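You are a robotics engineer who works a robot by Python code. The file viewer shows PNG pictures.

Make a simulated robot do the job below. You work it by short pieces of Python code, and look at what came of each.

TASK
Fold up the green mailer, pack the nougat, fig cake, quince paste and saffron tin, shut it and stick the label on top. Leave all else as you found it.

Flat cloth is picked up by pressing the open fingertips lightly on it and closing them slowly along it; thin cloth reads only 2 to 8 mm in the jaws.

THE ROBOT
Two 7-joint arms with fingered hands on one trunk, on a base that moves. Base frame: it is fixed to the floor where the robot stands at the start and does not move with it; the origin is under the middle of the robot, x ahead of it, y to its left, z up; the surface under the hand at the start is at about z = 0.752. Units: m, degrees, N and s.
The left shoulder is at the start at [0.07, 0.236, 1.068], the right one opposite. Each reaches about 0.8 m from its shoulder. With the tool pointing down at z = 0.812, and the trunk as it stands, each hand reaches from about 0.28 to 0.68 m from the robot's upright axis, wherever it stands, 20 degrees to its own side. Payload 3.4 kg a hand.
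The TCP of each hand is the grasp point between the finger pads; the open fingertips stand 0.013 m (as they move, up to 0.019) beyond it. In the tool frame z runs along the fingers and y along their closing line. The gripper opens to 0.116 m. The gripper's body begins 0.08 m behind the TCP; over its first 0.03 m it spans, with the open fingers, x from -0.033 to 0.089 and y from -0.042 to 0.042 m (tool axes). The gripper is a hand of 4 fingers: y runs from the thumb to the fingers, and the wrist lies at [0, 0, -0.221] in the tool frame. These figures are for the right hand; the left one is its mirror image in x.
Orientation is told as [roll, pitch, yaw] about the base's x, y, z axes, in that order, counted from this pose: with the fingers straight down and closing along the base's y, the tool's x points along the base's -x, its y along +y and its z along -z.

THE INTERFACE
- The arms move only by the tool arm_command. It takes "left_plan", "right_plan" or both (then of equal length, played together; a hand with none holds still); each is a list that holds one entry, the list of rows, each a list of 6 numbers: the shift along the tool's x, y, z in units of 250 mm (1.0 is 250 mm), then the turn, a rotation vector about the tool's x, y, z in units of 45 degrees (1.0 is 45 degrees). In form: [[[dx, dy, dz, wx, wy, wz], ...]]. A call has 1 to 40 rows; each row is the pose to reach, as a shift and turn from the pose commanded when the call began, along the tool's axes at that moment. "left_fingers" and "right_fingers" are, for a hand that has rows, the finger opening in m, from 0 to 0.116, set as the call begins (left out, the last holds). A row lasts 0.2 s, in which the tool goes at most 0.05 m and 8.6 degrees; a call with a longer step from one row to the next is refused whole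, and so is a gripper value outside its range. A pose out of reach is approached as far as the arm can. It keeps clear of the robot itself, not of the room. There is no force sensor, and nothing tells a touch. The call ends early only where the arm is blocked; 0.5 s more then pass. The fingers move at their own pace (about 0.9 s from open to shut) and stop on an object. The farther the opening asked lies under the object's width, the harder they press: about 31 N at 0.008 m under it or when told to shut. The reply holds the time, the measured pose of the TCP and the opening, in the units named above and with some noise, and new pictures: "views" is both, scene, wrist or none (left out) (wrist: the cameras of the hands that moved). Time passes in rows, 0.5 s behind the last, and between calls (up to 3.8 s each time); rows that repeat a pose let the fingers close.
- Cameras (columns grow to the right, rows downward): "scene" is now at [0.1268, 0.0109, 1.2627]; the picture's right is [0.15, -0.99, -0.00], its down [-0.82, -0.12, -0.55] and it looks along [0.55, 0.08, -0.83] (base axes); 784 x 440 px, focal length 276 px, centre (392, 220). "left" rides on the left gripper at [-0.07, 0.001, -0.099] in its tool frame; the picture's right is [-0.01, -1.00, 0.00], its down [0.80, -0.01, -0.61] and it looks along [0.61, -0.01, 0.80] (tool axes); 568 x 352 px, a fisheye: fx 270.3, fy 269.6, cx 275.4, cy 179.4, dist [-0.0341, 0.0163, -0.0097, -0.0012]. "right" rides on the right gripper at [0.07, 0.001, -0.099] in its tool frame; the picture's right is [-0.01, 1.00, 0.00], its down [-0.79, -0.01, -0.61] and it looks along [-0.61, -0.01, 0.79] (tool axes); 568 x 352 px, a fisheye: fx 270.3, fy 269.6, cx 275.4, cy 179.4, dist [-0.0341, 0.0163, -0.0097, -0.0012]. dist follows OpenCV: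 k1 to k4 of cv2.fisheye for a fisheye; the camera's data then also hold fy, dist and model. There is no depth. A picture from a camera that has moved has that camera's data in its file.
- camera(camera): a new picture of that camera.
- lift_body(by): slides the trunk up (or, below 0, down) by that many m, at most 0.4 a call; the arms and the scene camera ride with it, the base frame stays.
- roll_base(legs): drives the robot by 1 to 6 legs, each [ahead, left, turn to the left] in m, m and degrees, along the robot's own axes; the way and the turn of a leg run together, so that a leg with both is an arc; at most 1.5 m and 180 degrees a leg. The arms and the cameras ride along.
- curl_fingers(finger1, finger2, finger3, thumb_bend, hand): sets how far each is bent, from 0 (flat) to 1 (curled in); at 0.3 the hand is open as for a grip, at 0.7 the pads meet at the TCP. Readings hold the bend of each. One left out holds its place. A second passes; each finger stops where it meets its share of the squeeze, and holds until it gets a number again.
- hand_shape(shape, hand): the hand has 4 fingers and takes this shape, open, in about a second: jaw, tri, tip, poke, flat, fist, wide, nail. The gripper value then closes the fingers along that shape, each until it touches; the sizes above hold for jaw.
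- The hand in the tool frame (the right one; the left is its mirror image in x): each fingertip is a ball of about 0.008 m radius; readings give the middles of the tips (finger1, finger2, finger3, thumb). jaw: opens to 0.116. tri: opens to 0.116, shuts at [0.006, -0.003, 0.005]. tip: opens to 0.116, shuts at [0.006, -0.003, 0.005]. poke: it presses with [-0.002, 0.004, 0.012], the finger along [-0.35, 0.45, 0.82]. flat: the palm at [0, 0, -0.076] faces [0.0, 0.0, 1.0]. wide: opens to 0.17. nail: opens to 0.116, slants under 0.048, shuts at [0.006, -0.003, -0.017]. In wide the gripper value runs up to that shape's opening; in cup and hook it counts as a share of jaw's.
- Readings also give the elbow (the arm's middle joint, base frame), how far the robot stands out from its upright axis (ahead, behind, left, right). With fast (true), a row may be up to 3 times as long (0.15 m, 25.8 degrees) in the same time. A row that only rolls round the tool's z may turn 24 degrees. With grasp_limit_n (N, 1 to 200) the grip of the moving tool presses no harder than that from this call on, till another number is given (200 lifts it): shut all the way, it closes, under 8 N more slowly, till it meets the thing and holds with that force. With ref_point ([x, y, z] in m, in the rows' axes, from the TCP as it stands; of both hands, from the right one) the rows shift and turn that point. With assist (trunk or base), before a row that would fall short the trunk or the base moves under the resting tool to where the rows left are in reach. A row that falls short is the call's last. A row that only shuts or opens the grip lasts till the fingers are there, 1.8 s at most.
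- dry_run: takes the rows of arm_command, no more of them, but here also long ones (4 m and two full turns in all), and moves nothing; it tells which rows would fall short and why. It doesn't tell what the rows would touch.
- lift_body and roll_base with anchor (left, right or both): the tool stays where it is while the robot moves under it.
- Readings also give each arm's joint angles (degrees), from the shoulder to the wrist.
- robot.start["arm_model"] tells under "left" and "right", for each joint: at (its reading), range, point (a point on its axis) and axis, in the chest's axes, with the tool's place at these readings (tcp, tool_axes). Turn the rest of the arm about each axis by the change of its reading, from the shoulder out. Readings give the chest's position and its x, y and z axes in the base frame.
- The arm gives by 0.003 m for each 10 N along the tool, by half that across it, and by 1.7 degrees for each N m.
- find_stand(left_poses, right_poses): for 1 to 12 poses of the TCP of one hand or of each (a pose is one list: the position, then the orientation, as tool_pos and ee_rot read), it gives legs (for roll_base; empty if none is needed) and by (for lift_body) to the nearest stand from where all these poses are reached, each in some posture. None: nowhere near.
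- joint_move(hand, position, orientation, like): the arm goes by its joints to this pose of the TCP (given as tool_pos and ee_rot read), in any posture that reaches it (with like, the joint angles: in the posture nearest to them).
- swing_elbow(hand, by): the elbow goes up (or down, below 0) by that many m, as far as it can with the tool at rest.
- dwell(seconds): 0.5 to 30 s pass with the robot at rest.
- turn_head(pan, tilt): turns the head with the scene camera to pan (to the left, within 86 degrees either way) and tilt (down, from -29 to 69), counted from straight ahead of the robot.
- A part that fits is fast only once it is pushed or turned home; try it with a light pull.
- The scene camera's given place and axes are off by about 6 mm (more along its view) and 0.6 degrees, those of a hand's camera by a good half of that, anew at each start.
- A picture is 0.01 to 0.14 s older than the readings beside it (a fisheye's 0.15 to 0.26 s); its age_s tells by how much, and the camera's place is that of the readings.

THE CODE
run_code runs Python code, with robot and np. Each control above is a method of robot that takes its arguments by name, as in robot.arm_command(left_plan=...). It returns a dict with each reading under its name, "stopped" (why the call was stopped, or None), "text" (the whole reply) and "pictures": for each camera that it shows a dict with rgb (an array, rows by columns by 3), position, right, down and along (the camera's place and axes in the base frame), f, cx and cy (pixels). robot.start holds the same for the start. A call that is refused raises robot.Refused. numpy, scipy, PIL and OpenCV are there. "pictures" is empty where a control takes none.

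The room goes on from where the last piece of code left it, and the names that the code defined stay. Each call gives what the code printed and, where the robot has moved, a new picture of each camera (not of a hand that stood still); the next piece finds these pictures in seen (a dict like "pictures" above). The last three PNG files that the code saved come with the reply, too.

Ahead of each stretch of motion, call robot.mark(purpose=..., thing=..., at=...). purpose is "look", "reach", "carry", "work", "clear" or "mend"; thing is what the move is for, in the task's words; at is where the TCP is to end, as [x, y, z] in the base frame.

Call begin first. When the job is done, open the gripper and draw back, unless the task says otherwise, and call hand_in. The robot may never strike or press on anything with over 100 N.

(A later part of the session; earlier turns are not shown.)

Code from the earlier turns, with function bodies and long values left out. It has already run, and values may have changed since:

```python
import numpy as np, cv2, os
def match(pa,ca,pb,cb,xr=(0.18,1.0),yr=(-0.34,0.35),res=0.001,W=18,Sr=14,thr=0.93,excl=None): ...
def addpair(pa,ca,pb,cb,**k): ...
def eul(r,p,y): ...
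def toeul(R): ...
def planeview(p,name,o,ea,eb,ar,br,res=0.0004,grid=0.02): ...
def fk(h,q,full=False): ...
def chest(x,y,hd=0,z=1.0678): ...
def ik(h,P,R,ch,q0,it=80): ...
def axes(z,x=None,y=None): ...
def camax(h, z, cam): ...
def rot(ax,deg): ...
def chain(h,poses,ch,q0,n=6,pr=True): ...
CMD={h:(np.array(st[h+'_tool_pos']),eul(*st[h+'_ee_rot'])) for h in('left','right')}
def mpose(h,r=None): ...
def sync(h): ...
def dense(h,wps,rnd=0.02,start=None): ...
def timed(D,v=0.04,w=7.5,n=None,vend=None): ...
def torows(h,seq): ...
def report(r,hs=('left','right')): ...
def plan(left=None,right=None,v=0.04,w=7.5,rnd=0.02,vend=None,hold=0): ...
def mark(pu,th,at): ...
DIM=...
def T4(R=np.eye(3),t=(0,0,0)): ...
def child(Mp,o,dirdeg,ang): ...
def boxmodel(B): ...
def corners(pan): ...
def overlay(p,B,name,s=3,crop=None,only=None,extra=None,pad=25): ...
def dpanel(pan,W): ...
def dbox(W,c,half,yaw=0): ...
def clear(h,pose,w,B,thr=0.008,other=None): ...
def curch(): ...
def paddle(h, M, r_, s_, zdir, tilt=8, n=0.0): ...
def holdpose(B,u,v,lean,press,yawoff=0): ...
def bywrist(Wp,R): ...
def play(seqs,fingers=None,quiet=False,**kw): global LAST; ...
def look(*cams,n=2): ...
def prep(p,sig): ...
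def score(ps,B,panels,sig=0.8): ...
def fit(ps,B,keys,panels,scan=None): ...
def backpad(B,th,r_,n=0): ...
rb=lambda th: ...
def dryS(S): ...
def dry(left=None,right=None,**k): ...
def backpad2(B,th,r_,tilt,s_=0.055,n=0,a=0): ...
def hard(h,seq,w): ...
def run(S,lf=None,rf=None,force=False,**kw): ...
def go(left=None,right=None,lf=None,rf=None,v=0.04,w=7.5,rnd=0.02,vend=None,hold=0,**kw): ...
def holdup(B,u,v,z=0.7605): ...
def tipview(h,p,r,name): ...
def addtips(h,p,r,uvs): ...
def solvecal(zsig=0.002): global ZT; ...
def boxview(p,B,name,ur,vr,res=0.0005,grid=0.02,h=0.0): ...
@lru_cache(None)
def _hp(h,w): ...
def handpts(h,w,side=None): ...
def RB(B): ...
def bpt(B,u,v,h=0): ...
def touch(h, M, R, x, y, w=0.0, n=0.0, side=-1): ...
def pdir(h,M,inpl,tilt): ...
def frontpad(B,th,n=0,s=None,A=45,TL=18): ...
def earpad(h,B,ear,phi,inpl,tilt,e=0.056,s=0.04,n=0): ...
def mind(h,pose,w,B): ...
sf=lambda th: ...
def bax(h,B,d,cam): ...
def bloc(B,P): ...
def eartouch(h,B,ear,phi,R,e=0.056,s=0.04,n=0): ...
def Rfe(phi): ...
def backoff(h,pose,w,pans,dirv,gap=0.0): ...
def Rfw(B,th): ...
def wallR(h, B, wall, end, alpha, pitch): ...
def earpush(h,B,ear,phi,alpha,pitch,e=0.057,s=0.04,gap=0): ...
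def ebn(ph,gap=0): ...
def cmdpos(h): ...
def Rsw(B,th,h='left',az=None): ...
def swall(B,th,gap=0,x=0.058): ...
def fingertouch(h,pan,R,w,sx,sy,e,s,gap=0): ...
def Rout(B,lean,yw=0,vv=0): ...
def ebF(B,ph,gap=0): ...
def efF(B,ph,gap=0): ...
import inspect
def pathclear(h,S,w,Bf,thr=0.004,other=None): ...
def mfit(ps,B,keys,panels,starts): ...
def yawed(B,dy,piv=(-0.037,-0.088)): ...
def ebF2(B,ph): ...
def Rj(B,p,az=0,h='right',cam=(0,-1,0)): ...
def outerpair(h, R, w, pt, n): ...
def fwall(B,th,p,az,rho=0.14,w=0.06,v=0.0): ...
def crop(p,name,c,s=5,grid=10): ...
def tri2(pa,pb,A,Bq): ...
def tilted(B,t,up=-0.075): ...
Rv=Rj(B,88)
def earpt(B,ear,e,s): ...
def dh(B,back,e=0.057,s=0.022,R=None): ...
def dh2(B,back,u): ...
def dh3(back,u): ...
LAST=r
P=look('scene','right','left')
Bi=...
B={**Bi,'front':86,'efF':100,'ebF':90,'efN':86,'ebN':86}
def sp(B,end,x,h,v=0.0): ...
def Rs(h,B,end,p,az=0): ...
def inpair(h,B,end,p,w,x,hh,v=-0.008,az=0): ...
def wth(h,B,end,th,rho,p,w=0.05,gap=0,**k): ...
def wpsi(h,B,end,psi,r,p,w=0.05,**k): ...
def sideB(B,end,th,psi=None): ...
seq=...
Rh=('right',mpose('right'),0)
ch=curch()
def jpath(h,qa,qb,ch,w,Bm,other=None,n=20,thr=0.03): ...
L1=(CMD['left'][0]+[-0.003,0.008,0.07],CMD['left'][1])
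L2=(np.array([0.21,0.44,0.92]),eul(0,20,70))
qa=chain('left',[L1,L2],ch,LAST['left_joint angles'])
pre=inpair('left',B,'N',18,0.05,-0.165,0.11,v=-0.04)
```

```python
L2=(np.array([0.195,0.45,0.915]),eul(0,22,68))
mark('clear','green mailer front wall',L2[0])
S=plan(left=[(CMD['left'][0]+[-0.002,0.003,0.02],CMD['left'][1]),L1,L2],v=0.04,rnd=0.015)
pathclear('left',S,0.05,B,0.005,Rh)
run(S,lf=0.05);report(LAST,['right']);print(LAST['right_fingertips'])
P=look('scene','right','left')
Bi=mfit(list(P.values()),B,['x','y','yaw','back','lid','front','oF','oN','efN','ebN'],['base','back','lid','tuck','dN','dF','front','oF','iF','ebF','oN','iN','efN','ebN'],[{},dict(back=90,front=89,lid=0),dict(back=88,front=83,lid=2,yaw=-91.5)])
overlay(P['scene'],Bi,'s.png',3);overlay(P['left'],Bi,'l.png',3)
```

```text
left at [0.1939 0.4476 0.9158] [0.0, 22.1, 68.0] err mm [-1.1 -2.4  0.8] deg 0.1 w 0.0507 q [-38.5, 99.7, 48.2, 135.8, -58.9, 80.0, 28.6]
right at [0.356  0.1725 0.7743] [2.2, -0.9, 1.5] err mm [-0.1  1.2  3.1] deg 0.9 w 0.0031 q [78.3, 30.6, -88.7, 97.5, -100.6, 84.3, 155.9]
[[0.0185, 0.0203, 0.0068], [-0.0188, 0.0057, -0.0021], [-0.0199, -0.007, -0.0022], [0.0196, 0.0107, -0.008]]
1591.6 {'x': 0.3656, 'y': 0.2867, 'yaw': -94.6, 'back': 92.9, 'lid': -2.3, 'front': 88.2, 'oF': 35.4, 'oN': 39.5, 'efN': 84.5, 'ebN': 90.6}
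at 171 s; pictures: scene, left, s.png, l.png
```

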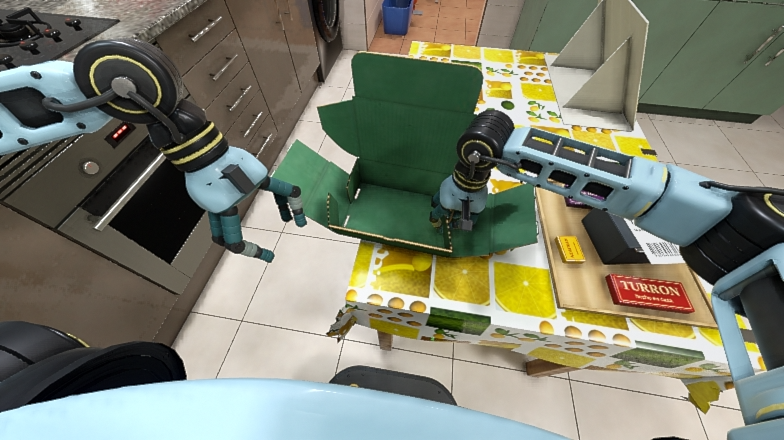

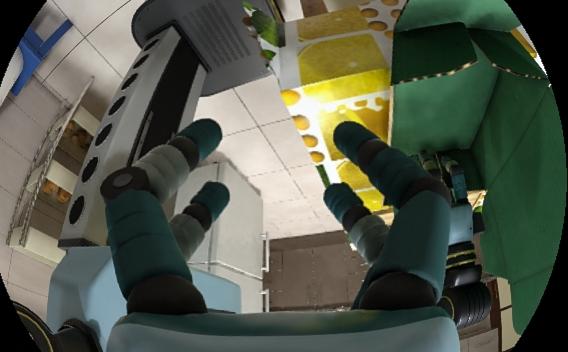

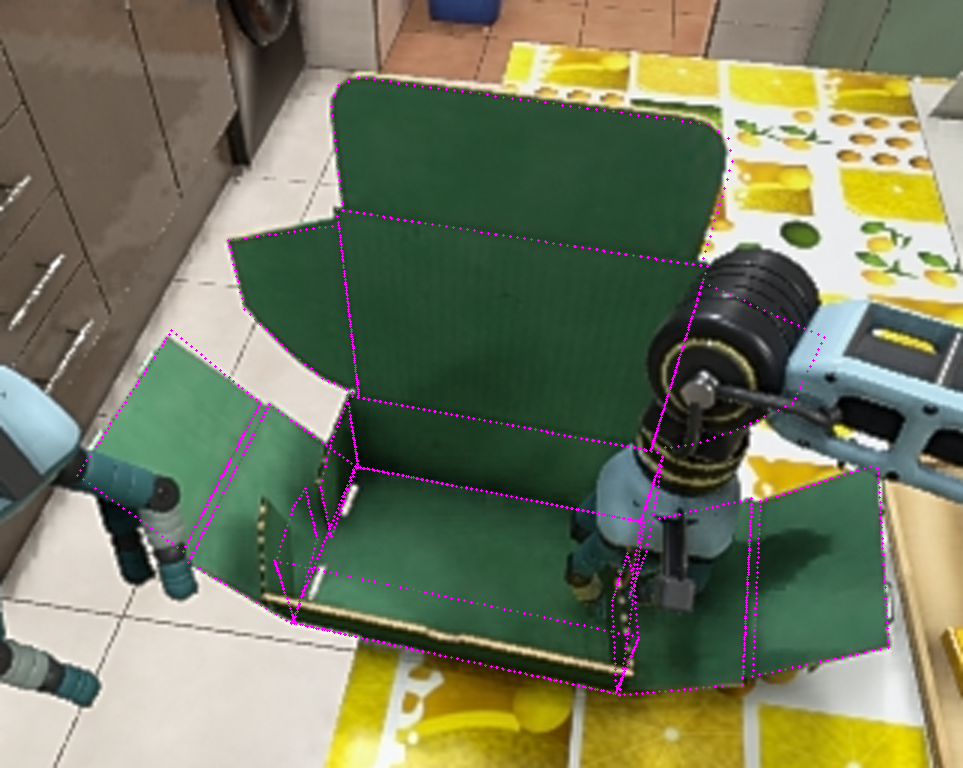

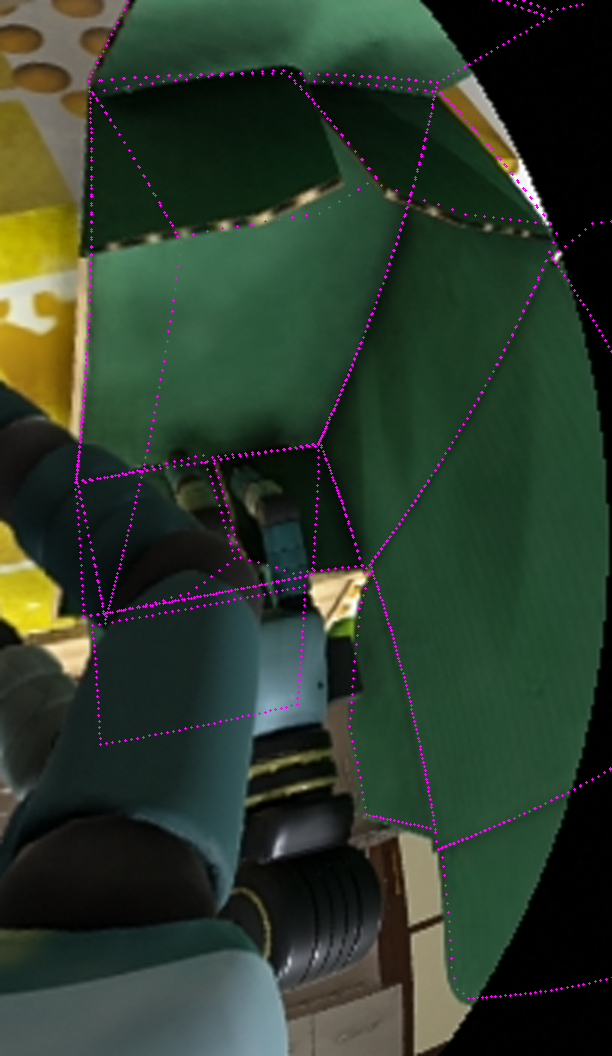

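```python
Bi=fit(list(P.values()),Bi,['front','efN'],['front','efN'],{'front':(range(68,86,1),['front'])})
Bi=fit(list(P.values()),Bi,['efF'],['efF'],{'efF':(range(70,125,2),['efF'])})
overlay(P['scene'],Bi,'s.png',5,crop=(310,150,540,280));overlay(P['right'],Bi,'r.png',2)
crop(P['right'],'a.png',(140,0,420,320),3,20)
p,R=mpose('right')
for t in LAST['right_fingertips']: print(np.round(bloc(Bi,p+R@np.array(t)),4))
```

```text
{'front': 69.5, 'efN': 73.5}
{'efF': 109.7}
[ 0.0961 -0.021   0.0145]
[0.107  0.0175 0.0234]
[0.1195 0.02   0.023 ]
[ 0.1063 -0.0213  0.0289]
at 171 s; pictures: s.png, r.png, a.png
```

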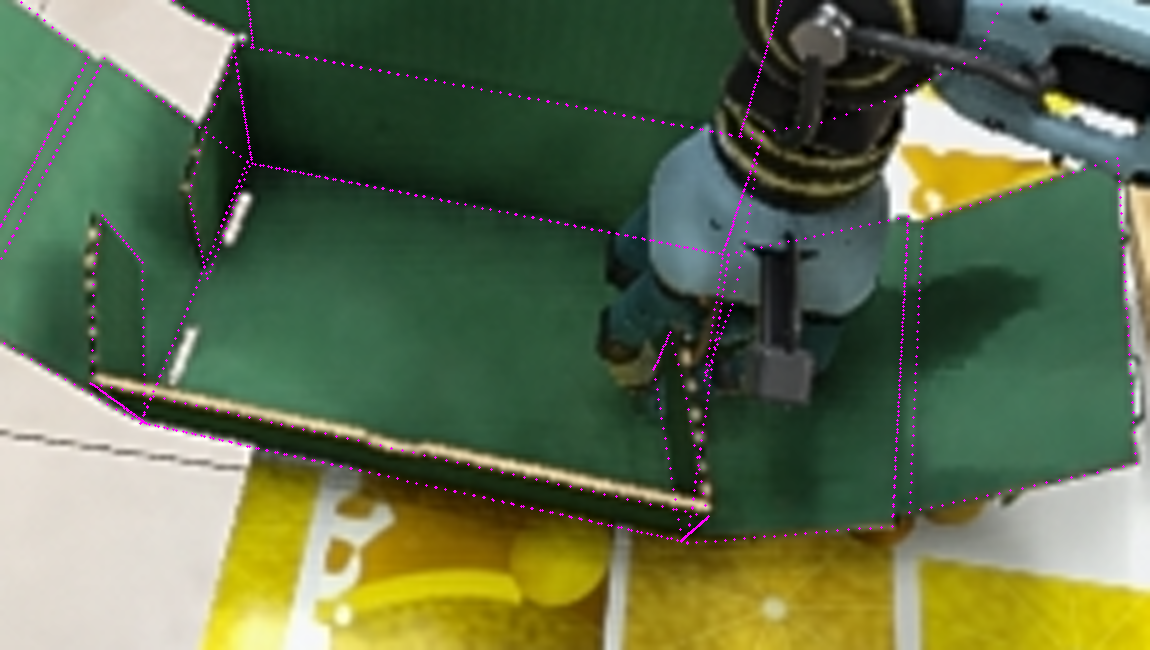

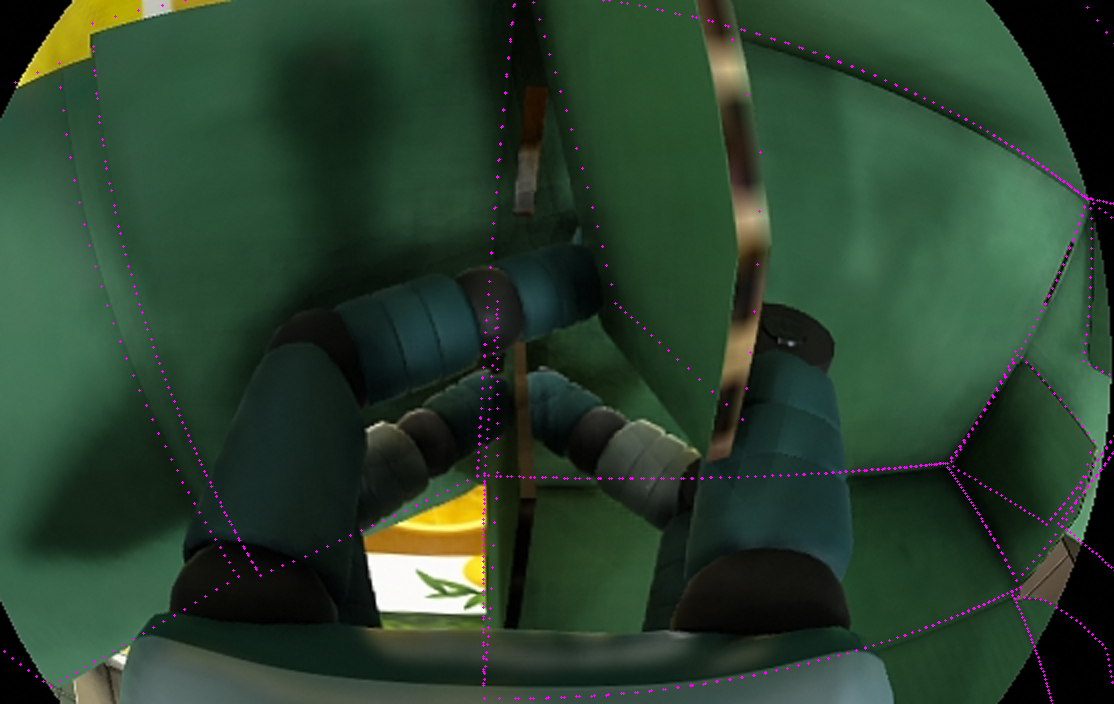

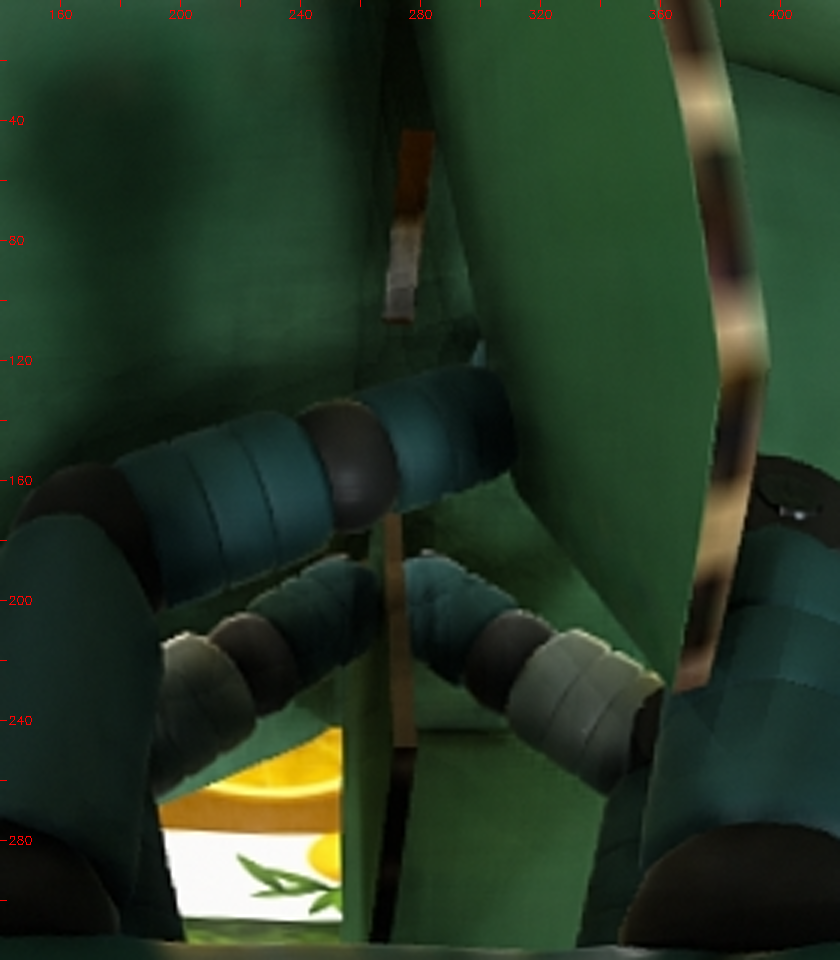

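```python
B={**Bi,'efF':112}
def earg(B,front,s=0.05,e=0.040,du=-0.003):
    t=np.radians(front);up=np.array([0,-np.cos(t),np.sin(t)]);ed=np.array([0,np.sin(t),np.cos(t)])
    q=np.array([-DIM['ae']+du,-DIM['b'],0])+e*ed+s*up
    return bpt(B,*q),bax('left',B,-up,-ed)
G0=earg(B,B['front']);Ga=earg(B,B['front'],0.125);G1=earg(B,90.5,du=0.0)
for g,b in((Ga,B),(earg(B,B['front'],0.09),B),(G0,B),(G1,{**B,'front':90,'efN':90})):
    print(np.round(g[0],3),np.round(toeul(g[1])),clear('left',g,0.05,b,0.012,Rh))
qa=LAST['left_joint angles']
for q0 in([70,80,-80,125,-90,80,140],[20,80,-20,130,-90,70,100]):
    qb,ep,er,pts=ik('left',*Ga,ch,q0);print(np.round(qb),ep,er,pts[3])
    jpath('left',qa,qb,ch,0.05,B,Rh)
    chain('left',[G0,G1],ch,qb)
```

```text
[0.292 0.411 0.885] [  0.  21. 175.] []
[0.305 0.41  0.852] [  0.  21. 175.] []
[0.319 0.409 0.814] [  0.  21. 175.] ['front:prox 11', 'efN:tip 8', 'oN:tip 9']
[0.339 0.405 0.803] [  0.  -0. 175.] ['front:prox 12', 'oN:tip 7']
[  81.   60.  -75.  138. -108.   91.  161.] 5.889038567465268e-05 0.01077757383689488 [0.11902438 0.7037366  1.04889459]
0.0 [0.193 0.446 0.914] [-0.14 -0.35 -0.93] []
0.2 [0.212 0.482 0.9  ] [-0.02 -0.32 -0.95] []
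0.4 [0.229 0.484 0.886] [ 0.05 -0.31 -0.95] []
0.6 [0.249 0.461 0.877] [ 0.12 -0.28 -0.95] []
0.8 [0.27  0.429 0.877] [ 0.2  -0.19 -0.96] []
1.0 [0.292 0.411 0.885] [ 0.35 -0.03 -0.94] []
[0.319 0.409 0.814] [  59.   56.  -68.  131. -124.   89.  155.] err 0.000 0.0 elbow [0.12 0.69 0.99]
[0.339 0.405 0.803] [ 84.  46. -91. 107. -95.  87. 147.] err 0.000 0.0 elbow [0.17 0.66 1.05]
[  72.   59.  -67.  138. -110.   95.  159.] 2.6570534073620424e-07 5.5033501239798175e-05 [0.12016265 0.70028023 1.02848655]
0.0 [0.193 0.446 0.914] [-0.14 -0.35 -0.93] []
0.2 [0.212 0.484 0.899] [-0.03 -0.31 -0.95] []
0.4 [0.228 0.49  0.884] [ 0.05 -0.29 -0.96] []
0.6 [0.248 0.469 0.874] [ 0.11 -0.26 -0.96] []
0.8 [0.269 0.437 0.874] [ 0.2  -0.17 -0.96] []
1.0 [0.292 0.411 0.885] [ 0.35 -0.03 -0.94] []
[0.319 0.409 0.814] [  59.   56.  -68.  131. -124.   90.  155.] err 0.000 0.0 elbow [0.12 0.69 0.99]
[0.339 0.405 0.803] [ 84.  46. -91. 107. -95.  87. 147.] err 0.000 0.0 elbow [0.17 0.66 1.05]
at 171 s; pictures: none, as the robot has not moved
```

```python
def earg(B,front,s=0.05,e=0.040,du=-0.003,rel=10):
    t=np.radians(front);up=np.array([0,-np.cos(t),np.sin(t)]);ed=np.array([0,np.sin(t),np.cos(t)])
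    q=np.array([-DIM['ae']+du,-DIM['b'],0])+e*ed+s*up;t=np.radians(front+rel)
    return bpt(B,*q),bax('left',B,[0,np.cos(t),-np.sin(t)],[0,-1,0])
G0=earg(B,B['front']);Ga=(G0[0]-0.075*G0[1][:,2],G0[1])
qb,ep,er,pts=ik('left',*Ga,ch,[85,57,-80,130,-98,90,155]);print(np.round(qb),Ga[0])
jpath('left',qa,qb,ch,0.05,B,Rh,thr=0.02)
def jmove(h,pose,like):
    global LAST
    r=robot.joint_move(hand=h,position=[float(a) for a in pose[0]],orientation=[float(a) for a in toeul(pose[1])],like=[float(a) for a in like]);LAST=r;CMD[h]=(np.array(pose[0]),pose[1]);report(r,[h]);return r
mark('mend','green mailer front wall',G0[0])
jmove('left',Ga,qb)
P=look('scene','left')
Bi=mfit(list(P.values()),B,['x','y','yaw','back','lid','front','oN','efN','ebN'],['base','back','lid','tuck','dN','dF','front','oF','iF','oN','iN','efN','ebN'],[{},dict(front=72,efN=76)])
overlay(P['left'],Bi,'l.png',2)
```

```text
[ 99.  56. -92. 126. -92.  87. 156.] [0.30495123 0.41039376 0.88809008]
0.0 [0.193 0.446 0.914] [-0.14 -0.35 -0.93] []
0.2 [0.218 0.478 0.907] [-0.03 -0.38 -0.92] []
0.4 [0.239 0.471 0.897] [ 0.02 -0.43 -0.9 ] []
0.6 [0.259 0.437 0.891] [ 0.03 -0.42 -0.91] []
0.8 [0.277 0.405 0.887] [ 0.06 -0.29 -0.96] []
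1.0 [0.305 0.41  0.888] [ 0.18 -0.01 -0.98] []
left at [0.3038 0.4106 0.8885] [0.2, 10.5, 175.5] err mm [-1.2  0.2  0.4] deg 0.2 w 0.0507 q [-35.7, 140.8, 39.4, 126.5, -71.3, 56.0, 151.9]
1373.3 {'x': 0.3683, 'y': 0.2867, 'yaw': -94.8, 'back': 93.1, 'lid': -2.2, 'front': 68.6, 'oN': 40.8, 'efN': 72.4, 'ebN': 92.2}
at 175 s; pictures: scene, left, l.png
```

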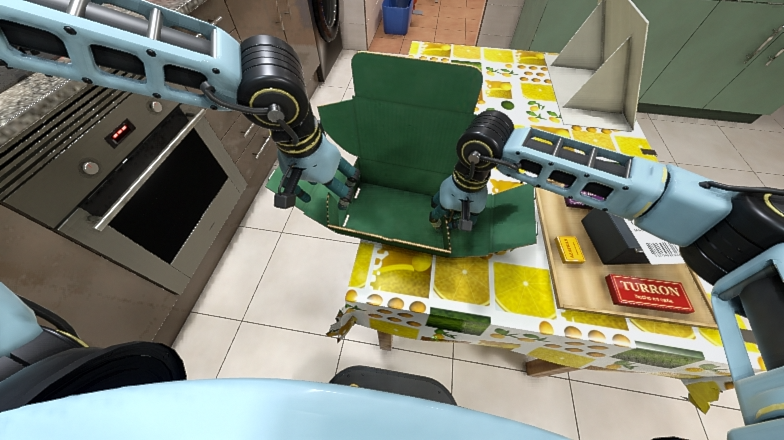

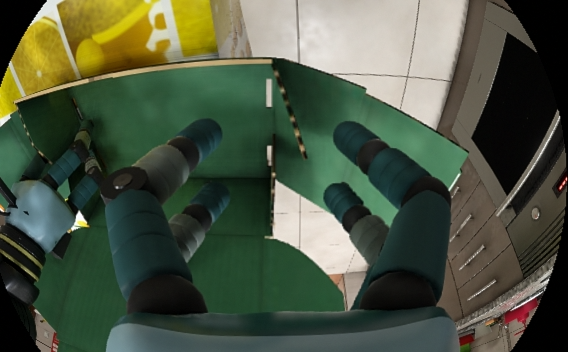

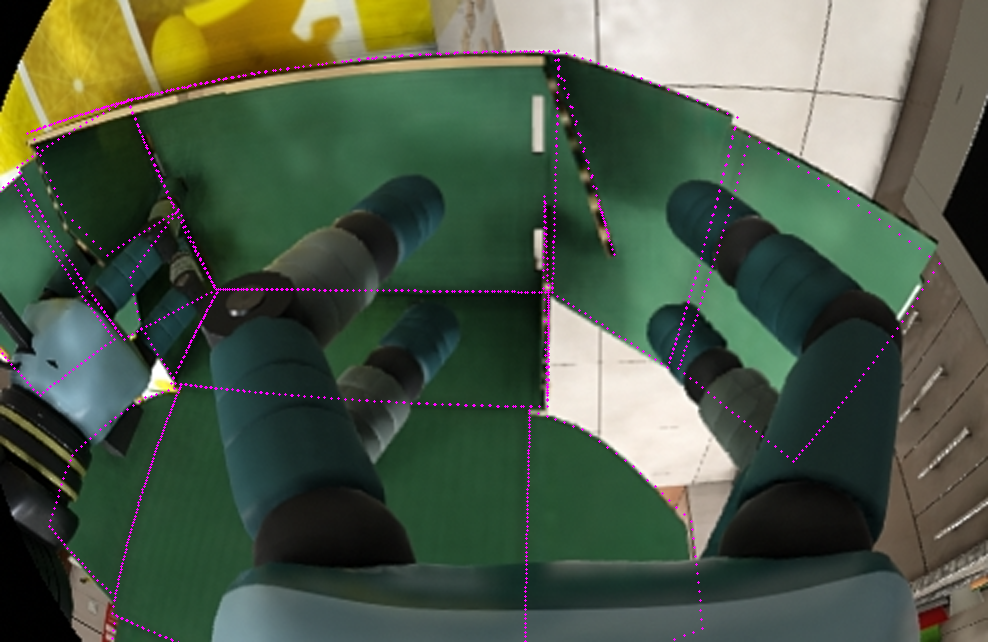

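```python
print(LAST['text'][:1500])
B={**Bi,'efF':112}
for rel in(10,0,-10):
    G0=earg(B,B['front'],rel=rel);gs=[earg(B,f,rel=rel,du=0) for f in(76,83,90.5)]
    print(rel);dry(left=[G0]+gs)
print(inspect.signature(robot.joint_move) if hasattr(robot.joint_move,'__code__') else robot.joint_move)
```

```text
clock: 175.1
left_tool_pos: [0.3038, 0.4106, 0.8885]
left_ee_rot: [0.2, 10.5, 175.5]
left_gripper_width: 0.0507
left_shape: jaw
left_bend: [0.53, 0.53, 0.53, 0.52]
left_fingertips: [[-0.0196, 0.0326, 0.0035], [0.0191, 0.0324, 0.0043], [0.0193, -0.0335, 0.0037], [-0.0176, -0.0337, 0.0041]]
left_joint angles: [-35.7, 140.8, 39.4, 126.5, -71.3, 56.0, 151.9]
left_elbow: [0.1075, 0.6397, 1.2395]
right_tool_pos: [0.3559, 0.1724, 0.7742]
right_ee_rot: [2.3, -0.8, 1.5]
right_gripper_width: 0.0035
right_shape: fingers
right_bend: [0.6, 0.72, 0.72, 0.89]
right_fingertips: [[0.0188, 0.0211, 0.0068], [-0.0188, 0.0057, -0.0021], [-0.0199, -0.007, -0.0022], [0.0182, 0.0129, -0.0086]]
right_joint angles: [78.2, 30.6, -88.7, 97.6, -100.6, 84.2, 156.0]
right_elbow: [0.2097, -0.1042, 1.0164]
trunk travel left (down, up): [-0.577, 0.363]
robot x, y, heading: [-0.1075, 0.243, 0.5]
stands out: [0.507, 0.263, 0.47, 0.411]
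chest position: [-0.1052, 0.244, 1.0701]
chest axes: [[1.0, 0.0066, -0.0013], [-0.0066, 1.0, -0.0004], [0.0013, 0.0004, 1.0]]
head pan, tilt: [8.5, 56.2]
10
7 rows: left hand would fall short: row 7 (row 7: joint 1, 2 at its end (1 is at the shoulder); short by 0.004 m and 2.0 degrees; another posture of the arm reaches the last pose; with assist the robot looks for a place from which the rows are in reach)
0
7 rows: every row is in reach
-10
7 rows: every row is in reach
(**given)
at 175 s; pictures: scene
```

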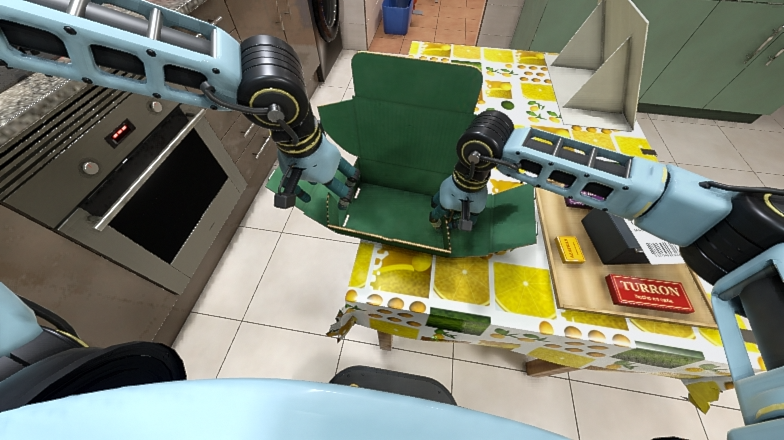

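```python
G0=earg(B,B['front'],rel=0,du=-0.004);print(clear('left',G0,0.05,B,0.012,Rh))
mark('reach','green mailer front left ear',G0[0])
go(left=[G0],v=0.03,vend=(0.03,0.015))
r=robot.curl_fingers(finger1=0.52,hand='right');LAST=r;print(r['right_fingertips'],r['right_bend'])
S={'left':[G0]*2};run(S,lf=0.0);print(LAST['left_fingertips'],LAST['left_bend'])
P=look('scene','left','right')
Bi=mfit(list(P.values()),{**B,'efN':86},['x','y','yaw','back','lid','front','oN','efN'],['base','back','lid','tuck','dN','dF','front','oF','iF','oN','iN','efN','ebN'],[{},dict(front=72,efN=82)])
overlay(P['left'],Bi,'l.png',2);overlay(P['right'],Bi,'r.png',2)
```

```text
['front:prox 11', 'efN:tip 7', 'oN:tip 7']
left at [0.3203 0.4107 0.814 ] [-0.1, 21.1, 175.2] err mm [-0.7  0.1 -0.6] deg 0.3 w 0.0507 q [-57.4, 132.7, 45.8, 131.7, -109.4, 56.7, 171.9]
[[0.0185, 0.035, 0.0064], [-0.0188, 0.0057, -0.0021], [-0.0199, -0.007, -0.0022], [0.0176, 0.0041, -0.0027]] [0.51, 0.72, 0.72, 0.79]
left at [0.3205 0.4106 0.8138] [0.1, 21.2, 175.2] err mm [-0.5  0.  -0.8] deg 0.2 w 0.0061 q [-57.4, 132.6, 45.8, 131.8, -109.6, 56.6, 172.0]
[[-0.0189, 0.0053, 0.0039], [0.0191, -0.0051, -0.001], [0.0186, -0.0122, 0.0006], [-0.0191, -0.0085, 0.0031]] [0.72, 0.77, 0.68, 0.68]
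1393.0 {'x': 0.3669, 'y': 0.2878, 'yaw': -94.3, 'back': 93.6, 'lid': -3.1, 'front': 71.6, 'oN': 44.4, 'efN': 81.7}
at 180 s; pictures: scene, right, left, l.png, r.png
```

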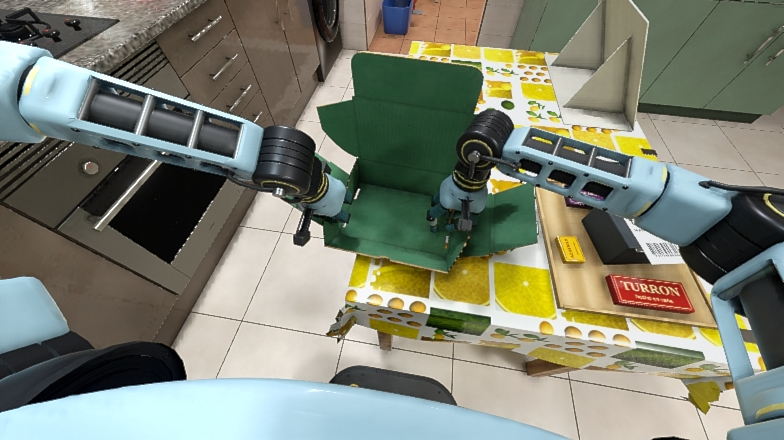

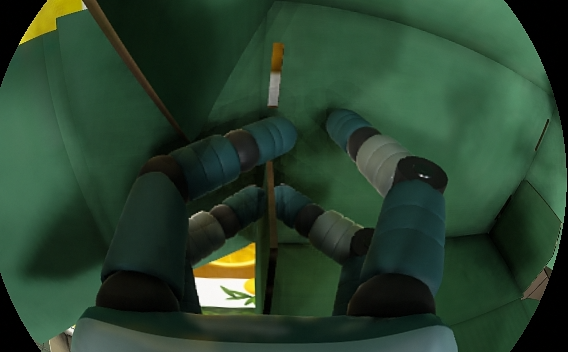

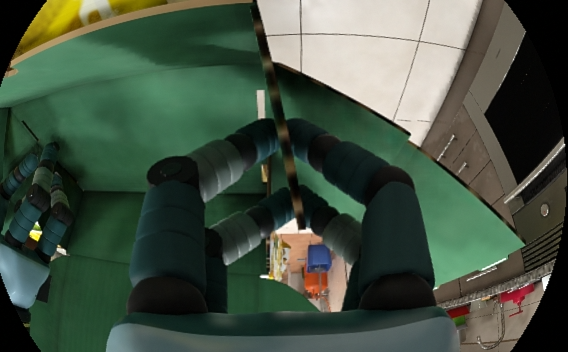

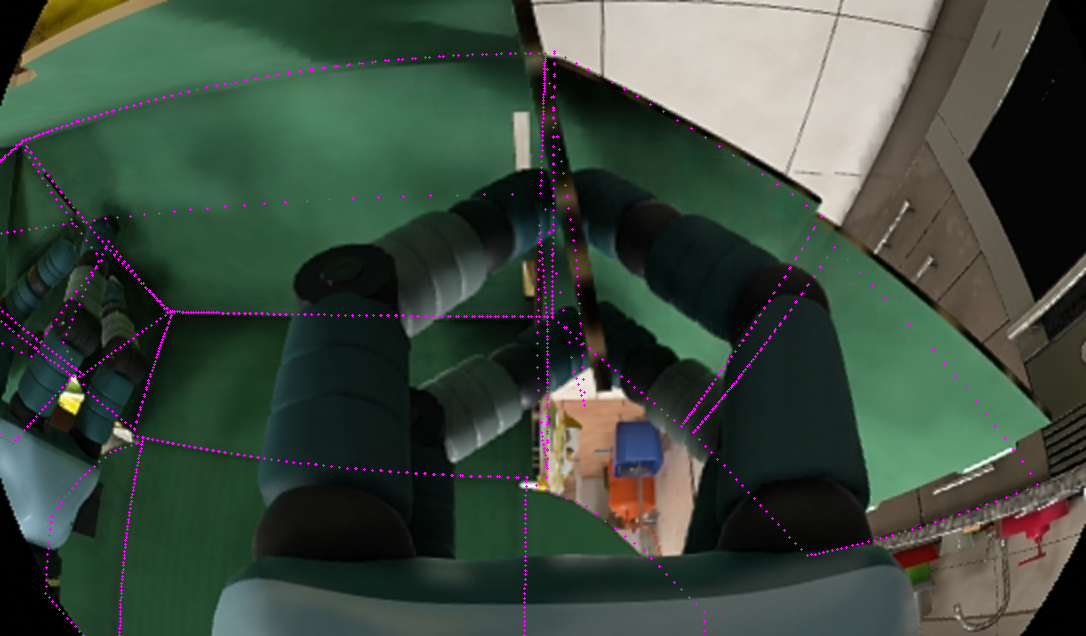

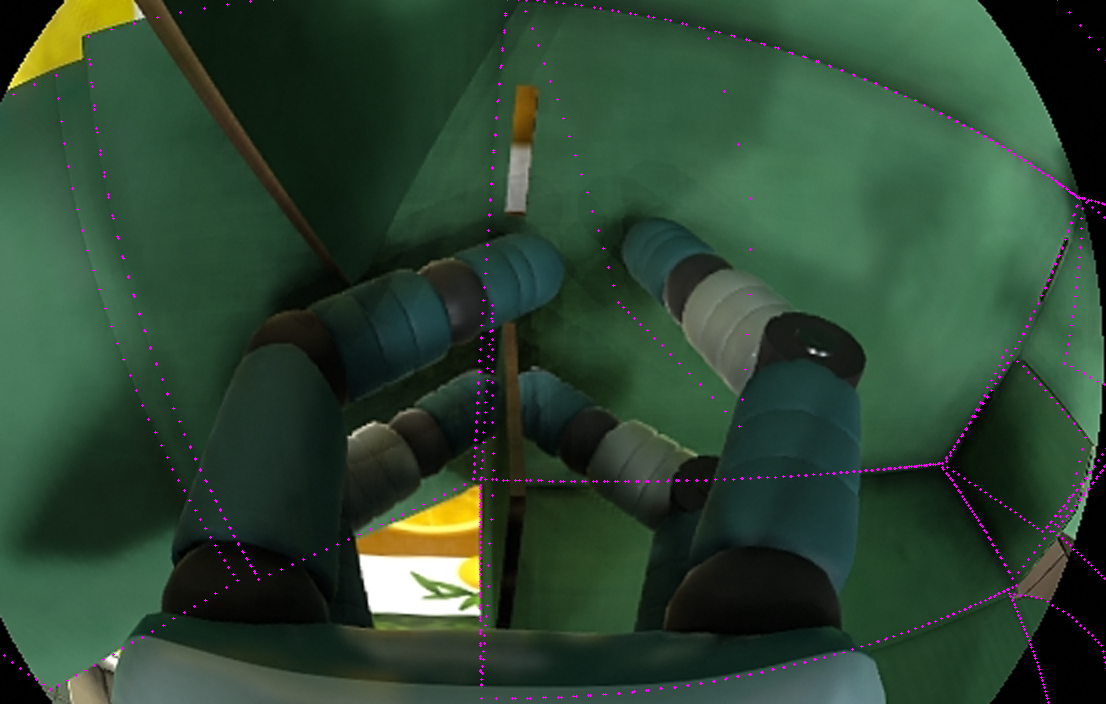

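```python
b=fit([P['scene']],{**Bi,'oN':41},['front'],['front'],{'front':(range(35,72,1),['front'])})
b=fit(list(P.values()),b,['efF'],['efF'],{'efF':(range(50,95,2),['efF'])})
b=fit(list(P.values()),b,['efN'],['efN'],{'efN':(range(60,95,2),['efN'])})
Bi=fit(list(P.values()),b,['x','y','yaw','front','efF','efN','oN','oF'],['base','back','lid','tuck','dN','dF','front','oF','iF','oN','iN','efN','efF','ebN'])
overlay(P['scene'],Bi,'s.png',5,crop=(280,160,540,290));overlay(P['left'],Bi,'l.png',2,crop=(0,0,568,352));overlay(P['right'],Bi,'r.png',2,crop=(0,0,568,352))
def tipsin(h,B,pan):
    p,R=mpose(h);M=boxmodel(B)[pan][0]
    for t in LAST[h+'_fingertips']:
        w=p+R@np.array(t);print(np.round(bloc(B,w),4),np.round(M[:3,:3].T@(w-M[:3,3]),4))
tipsin('left',Bi,'efN');tipsin('right',Bi,'efF');print(bloc(Bi,earpt(Bi,'efF',0.072,0.003)))
```

```text
{'front': 43.0}
{'efF': 66.2}
{'efN': 90.4}
{'x': 0.3669, 'y': 0.2878, 'yaw': -94.3, 'front': 43.0, 'efF': 66.3, 'efN': 90.5, 'oN': 43.7, 'oF': 35.3}
[-0.1138 -0.0718  0.0498] [0.0397 0.0306 0.0014]
[-0.1239 -0.0381  0.0681] [ 0.076   0.0183 -0.0091]
[-0.131  -0.0379  0.0664] [ 0.0748  0.0171 -0.0162]
[-0.1276 -0.0722  0.0505] [ 0.0398  0.0313 -0.0125]
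[ 0.0838 -0.0242  0.0145] [0.0296 0.0283 0.0476]
[0.1086 0.0161 0.0233] [0.0707 0.0519 0.0385]
[0.1212 0.0184 0.023 ] [0.0769 0.0538 0.0275]
[ 0.1139 -0.02    0.0223] [0.0495 0.0262 0.0235]
[ 0.14531699 -0.03401044  0.04999584]
at 180 s; pictures: s.png, l.png, r.png
```

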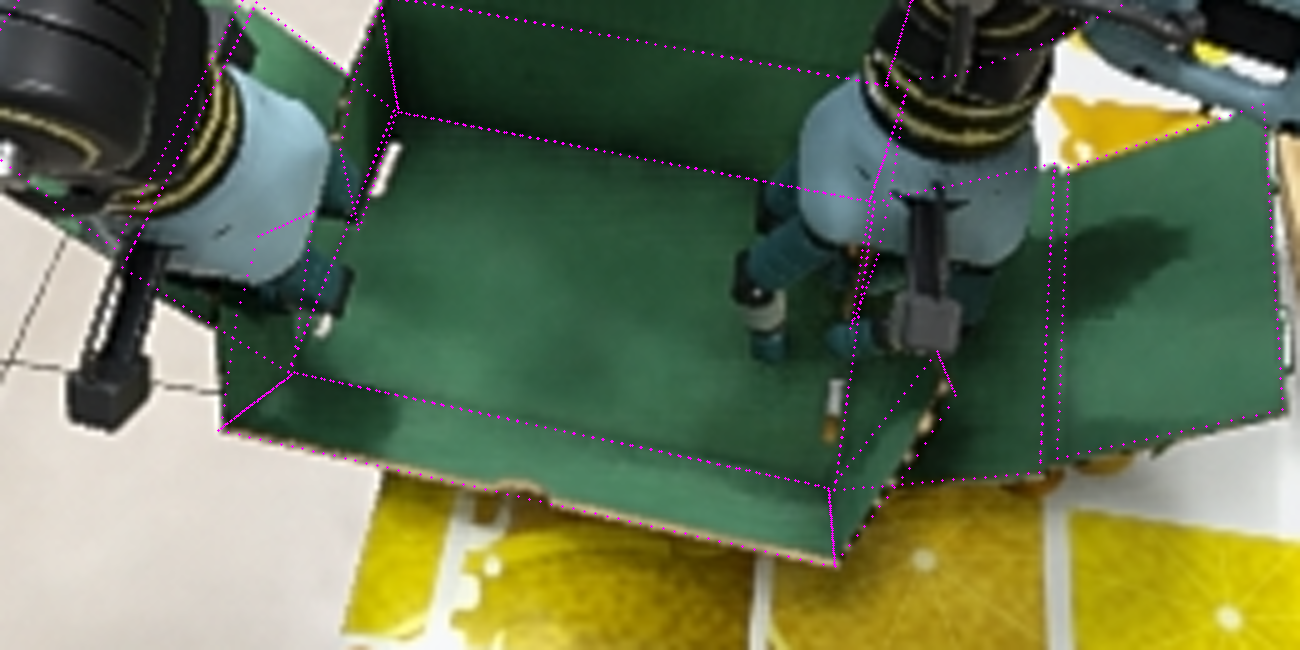

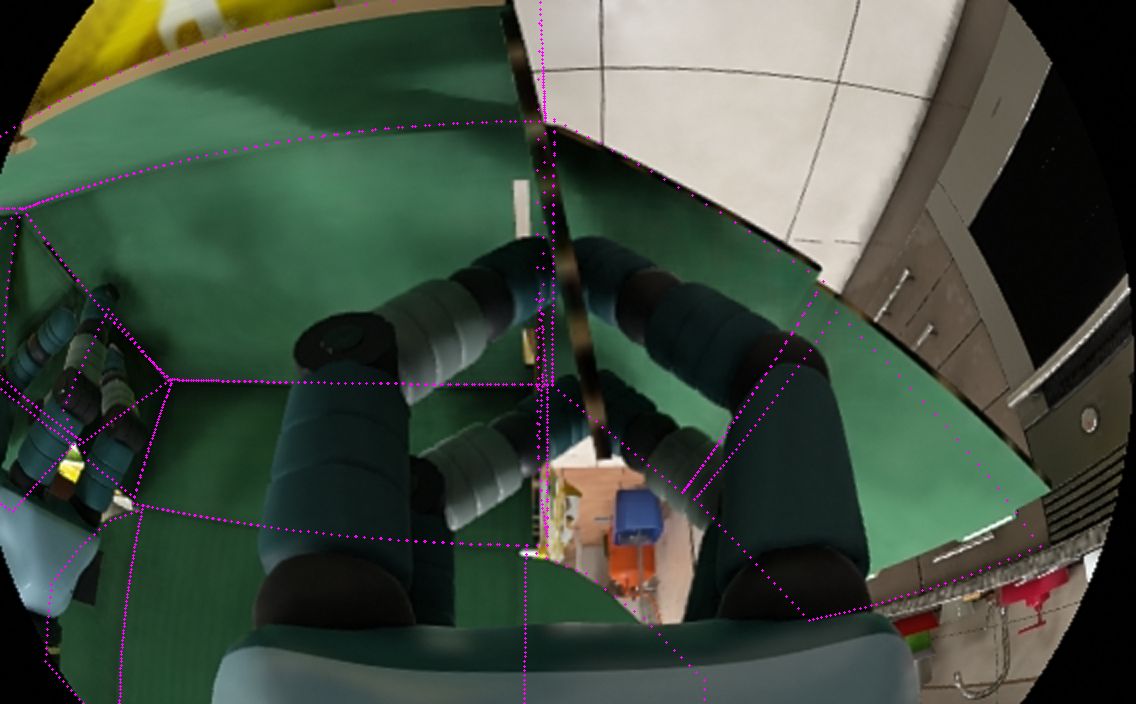

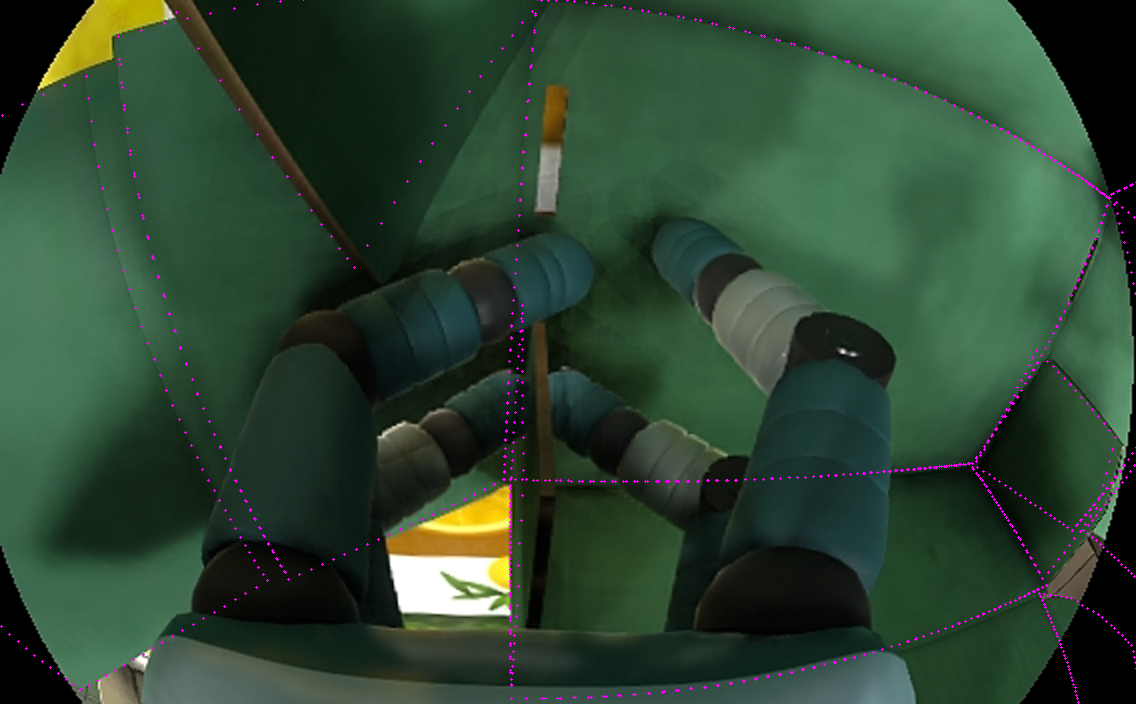

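```python
B={**Bi,'efN':84}
mark('mend','green mailer front wall',bpt(B,-0.117,-0.0175,0.033))
r=robot.curl_fingers(finger1=0.8,thumb_bend=0.8,finger2=0.6,finger3=0.6,hand='left');LAST=r;print(r['left_fingertips'],r['left_bend'])
r=robot.curl_fingers(thumb_bend=0.42,hand='right');LAST=r;print(r['right_fingertips'],r['right_bend']);report(r)
P=look('scene','left','right')
b=fit([P['scene']],B,['front'],['front'],{'front':(range(35,60,1),['front'])})
b=fit(list(P.values()),b,['efF'],['efF'],{'efF':(range(50,95,2),['efF'])})
Bi=fit(list(P.values()),b,['x','y','yaw','front','efF','oF'],['base','back','lid','tuck','dN','dF','front','oF','iF','efF','ebN'])
tipsin('left',Bi,'efN');tipsin('right',Bi,'efF');print(bloc(Bi,earpt(Bi,'efF',0.072,0.003)))
overlay(P['right'],Bi,'r.png',2,crop=(0,0,568,352))
```

```text
[[-0.0191, 0.0114, 0.0035], [0.0191, 0.0215, 0.0048], [0.0188, -0.0241, 0.0047], [-0.0187, -0.0028, 0.0021]] [0.69, 0.6, 0.59, 0.74]
[[0.02, 0.0332, 0.0074], [-0.0188, 0.0057, -0.0021], [-0.0199, -0.007, -0.0022], [0.0186, -0.071, -0.0022]] [0.52, 0.72, 0.72, 0.37]
left at [0.3202 0.4106 0.8138] [0.1, 21.2, 175.2] err mm [-0.8  0.  -0.8] deg 0.2 w 0.0 q [-57.4, 132.6, 45.8, 131.7, -109.4, 56.7, 171.9]
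right at [0.3562 0.1723 0.7742] [2.1, -0.5, 1.0] err mm [0.1 1.  3. ] deg 0.6 w 0.0893 q [78.3, 30.5, -88.7, 97.3, -100.4, 84.5, 156.3]
{'front': 43.0}
{'efF': 72.0}
{'x': 0.3674, 'y': 0.2874, 'yaw': -94.3, 'front': 44.8, 'efF': 71.8, 'oF': 33.9}
[-0.1084 -0.0737  0.05  ] [0.0365 0.0333 0.011 ]
[-0.0955 -0.0366  0.0626] [0.07   0.0158 0.0275]
[-0.1421 -0.0369  0.0622] [ 0.0744  0.0158 -0.0189]
[-0.1223 -0.0728  0.0516] [ 0.0397  0.0338 -0.0027]
[ 0.0841 -0.0255  0.0143] [0.0341 0.026  0.0442]
[0.1083 0.0156 0.0232] [0.0751 0.049  0.0322]
[0.1208 0.0179 0.0228] [0.0803 0.0508 0.0207]
[ 0.1881 -0.0146  0.0201] [ 0.0777  0.0297 -0.0509]
[ 0.13889513 -0.03060162  0.05039848]
at 182 s; pictures: scene, right, left, r.png
```

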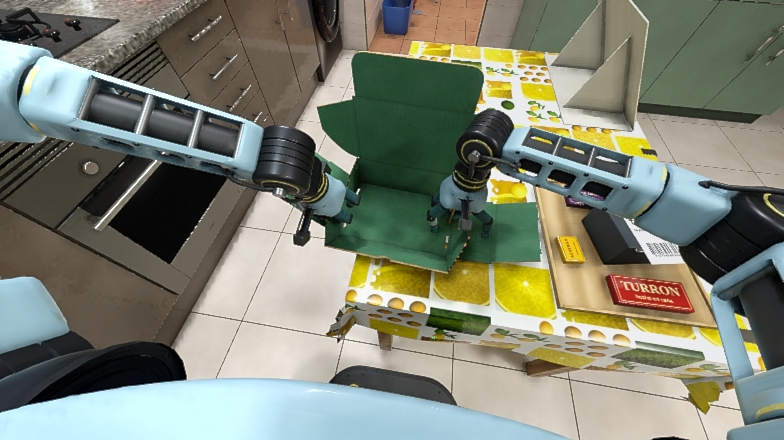

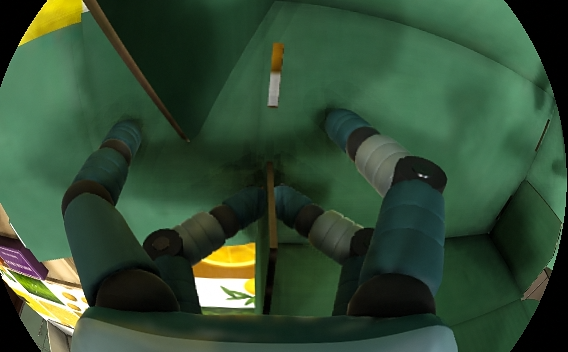

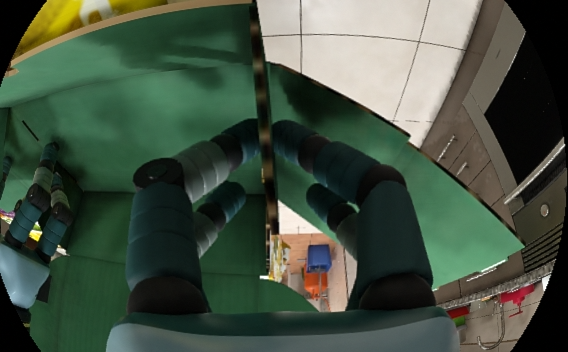

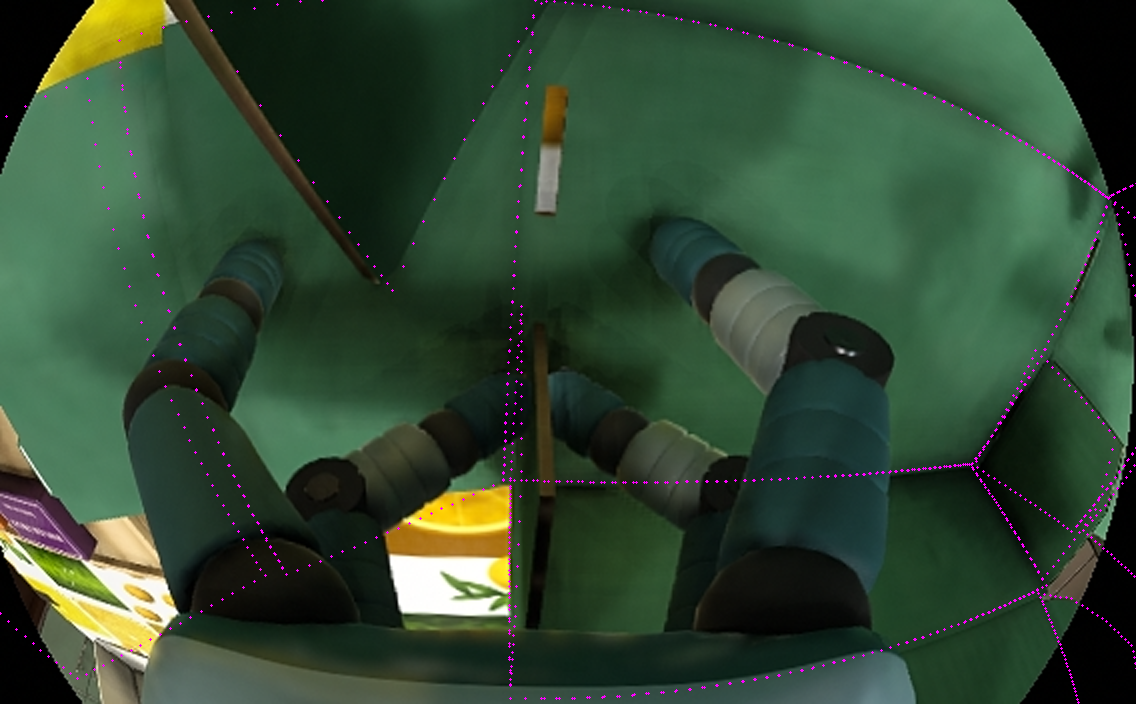

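```python
B={**Bi,'efN':89,'oF':10}
pl,Rl=mpose('left');tl=np.mean([LAST['left_fingertips'][i] for i in(0,3)],0);q=bloc(B,pl+Rl@tl);print(q)
f0=B['front'];rr=np.hypot(q[1]+DIM['b'],q[2]);a0=np.degrees(np.arctan2(q[1]+DIM['b'],q[2]));offL=CMD['left'][0]-pl;uL=q[0]
def larc(f):
    a=np.radians(a0+f-f0);tilt=np.radians(np.interp(f,[f0,90],[21.2,8]));R=bax('left',B,[0,np.sin(tilt),-np.cos(tilt)],[0,-1,0]);r_=rr-np.interp(f,[f0,f0+8],[0,0.001])
    return bpt(B,np.interp(f,[f0,90],[uL,-0.1155]),-DIM['b']+r_*np.sin(a),r_*np.cos(a))-R@tl+offL,R
print(dry(left=[larc(f) for f in(52,60,68,76,84,92)]))
mark('mend','green mailer front wall',larc(91)[0])
go(left=[larc(f) for f in(51,57,64)],v=0.012,rnd=0.003)
P=look('scene','left','right')
b=fit([P['scene']],B,['front'],['front'],{'front':(range(45,72,1),['front'])})
b=fit(list(P.values()),b,['efF'],['efF'],{'efF':(range(50,95,2),['efF'])})
Bi=fit(list(P.values()),b,['x','y','yaw','front','efF'],['base','back','lid','tuck','dN','dF','front','efF','ebN'])
tipsin('left',Bi,'efN');print(bloc(Bi,earpt(Bi,'efF',0.072,0.003)))
overlay(P['right'],Bi,'r.png',2,crop=(0,0,568,352))
```

```text
[-0.11535705 -0.07324014  0.05081013]
4 rows: every row is in reach
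True
left at [0.3366 0.4112 0.8089] [-0.1, 15.5, 175.5] err mm [-1.3  1.7  0.8] deg 0.3 w 0.0 q [-59.4, 136.3, 47.7, 123.3, -98.3, 56.4, 163.2]
{'front': 57.3}
{'efF': 64.6}
{'x': 0.3693, 'y': 0.2882, 'yaw': -95.1, 'front': 57.2, 'efF': 65.5}
[-0.1083 -0.0617  0.0469] [0.0377 0.0314 0.0079]
[-0.0961 -0.0233  0.0556] [0.0745 0.0179 0.0207]
[-0.1427 -0.0246  0.0555] [ 0.0741  0.0185 -0.0259]
[-0.1222 -0.0611  0.0484] [ 0.0393  0.0323 -0.006 ]
[ 0.14627123 -0.02341307  0.03780092]
at 183 s; pictures: scene, left, r.png
```

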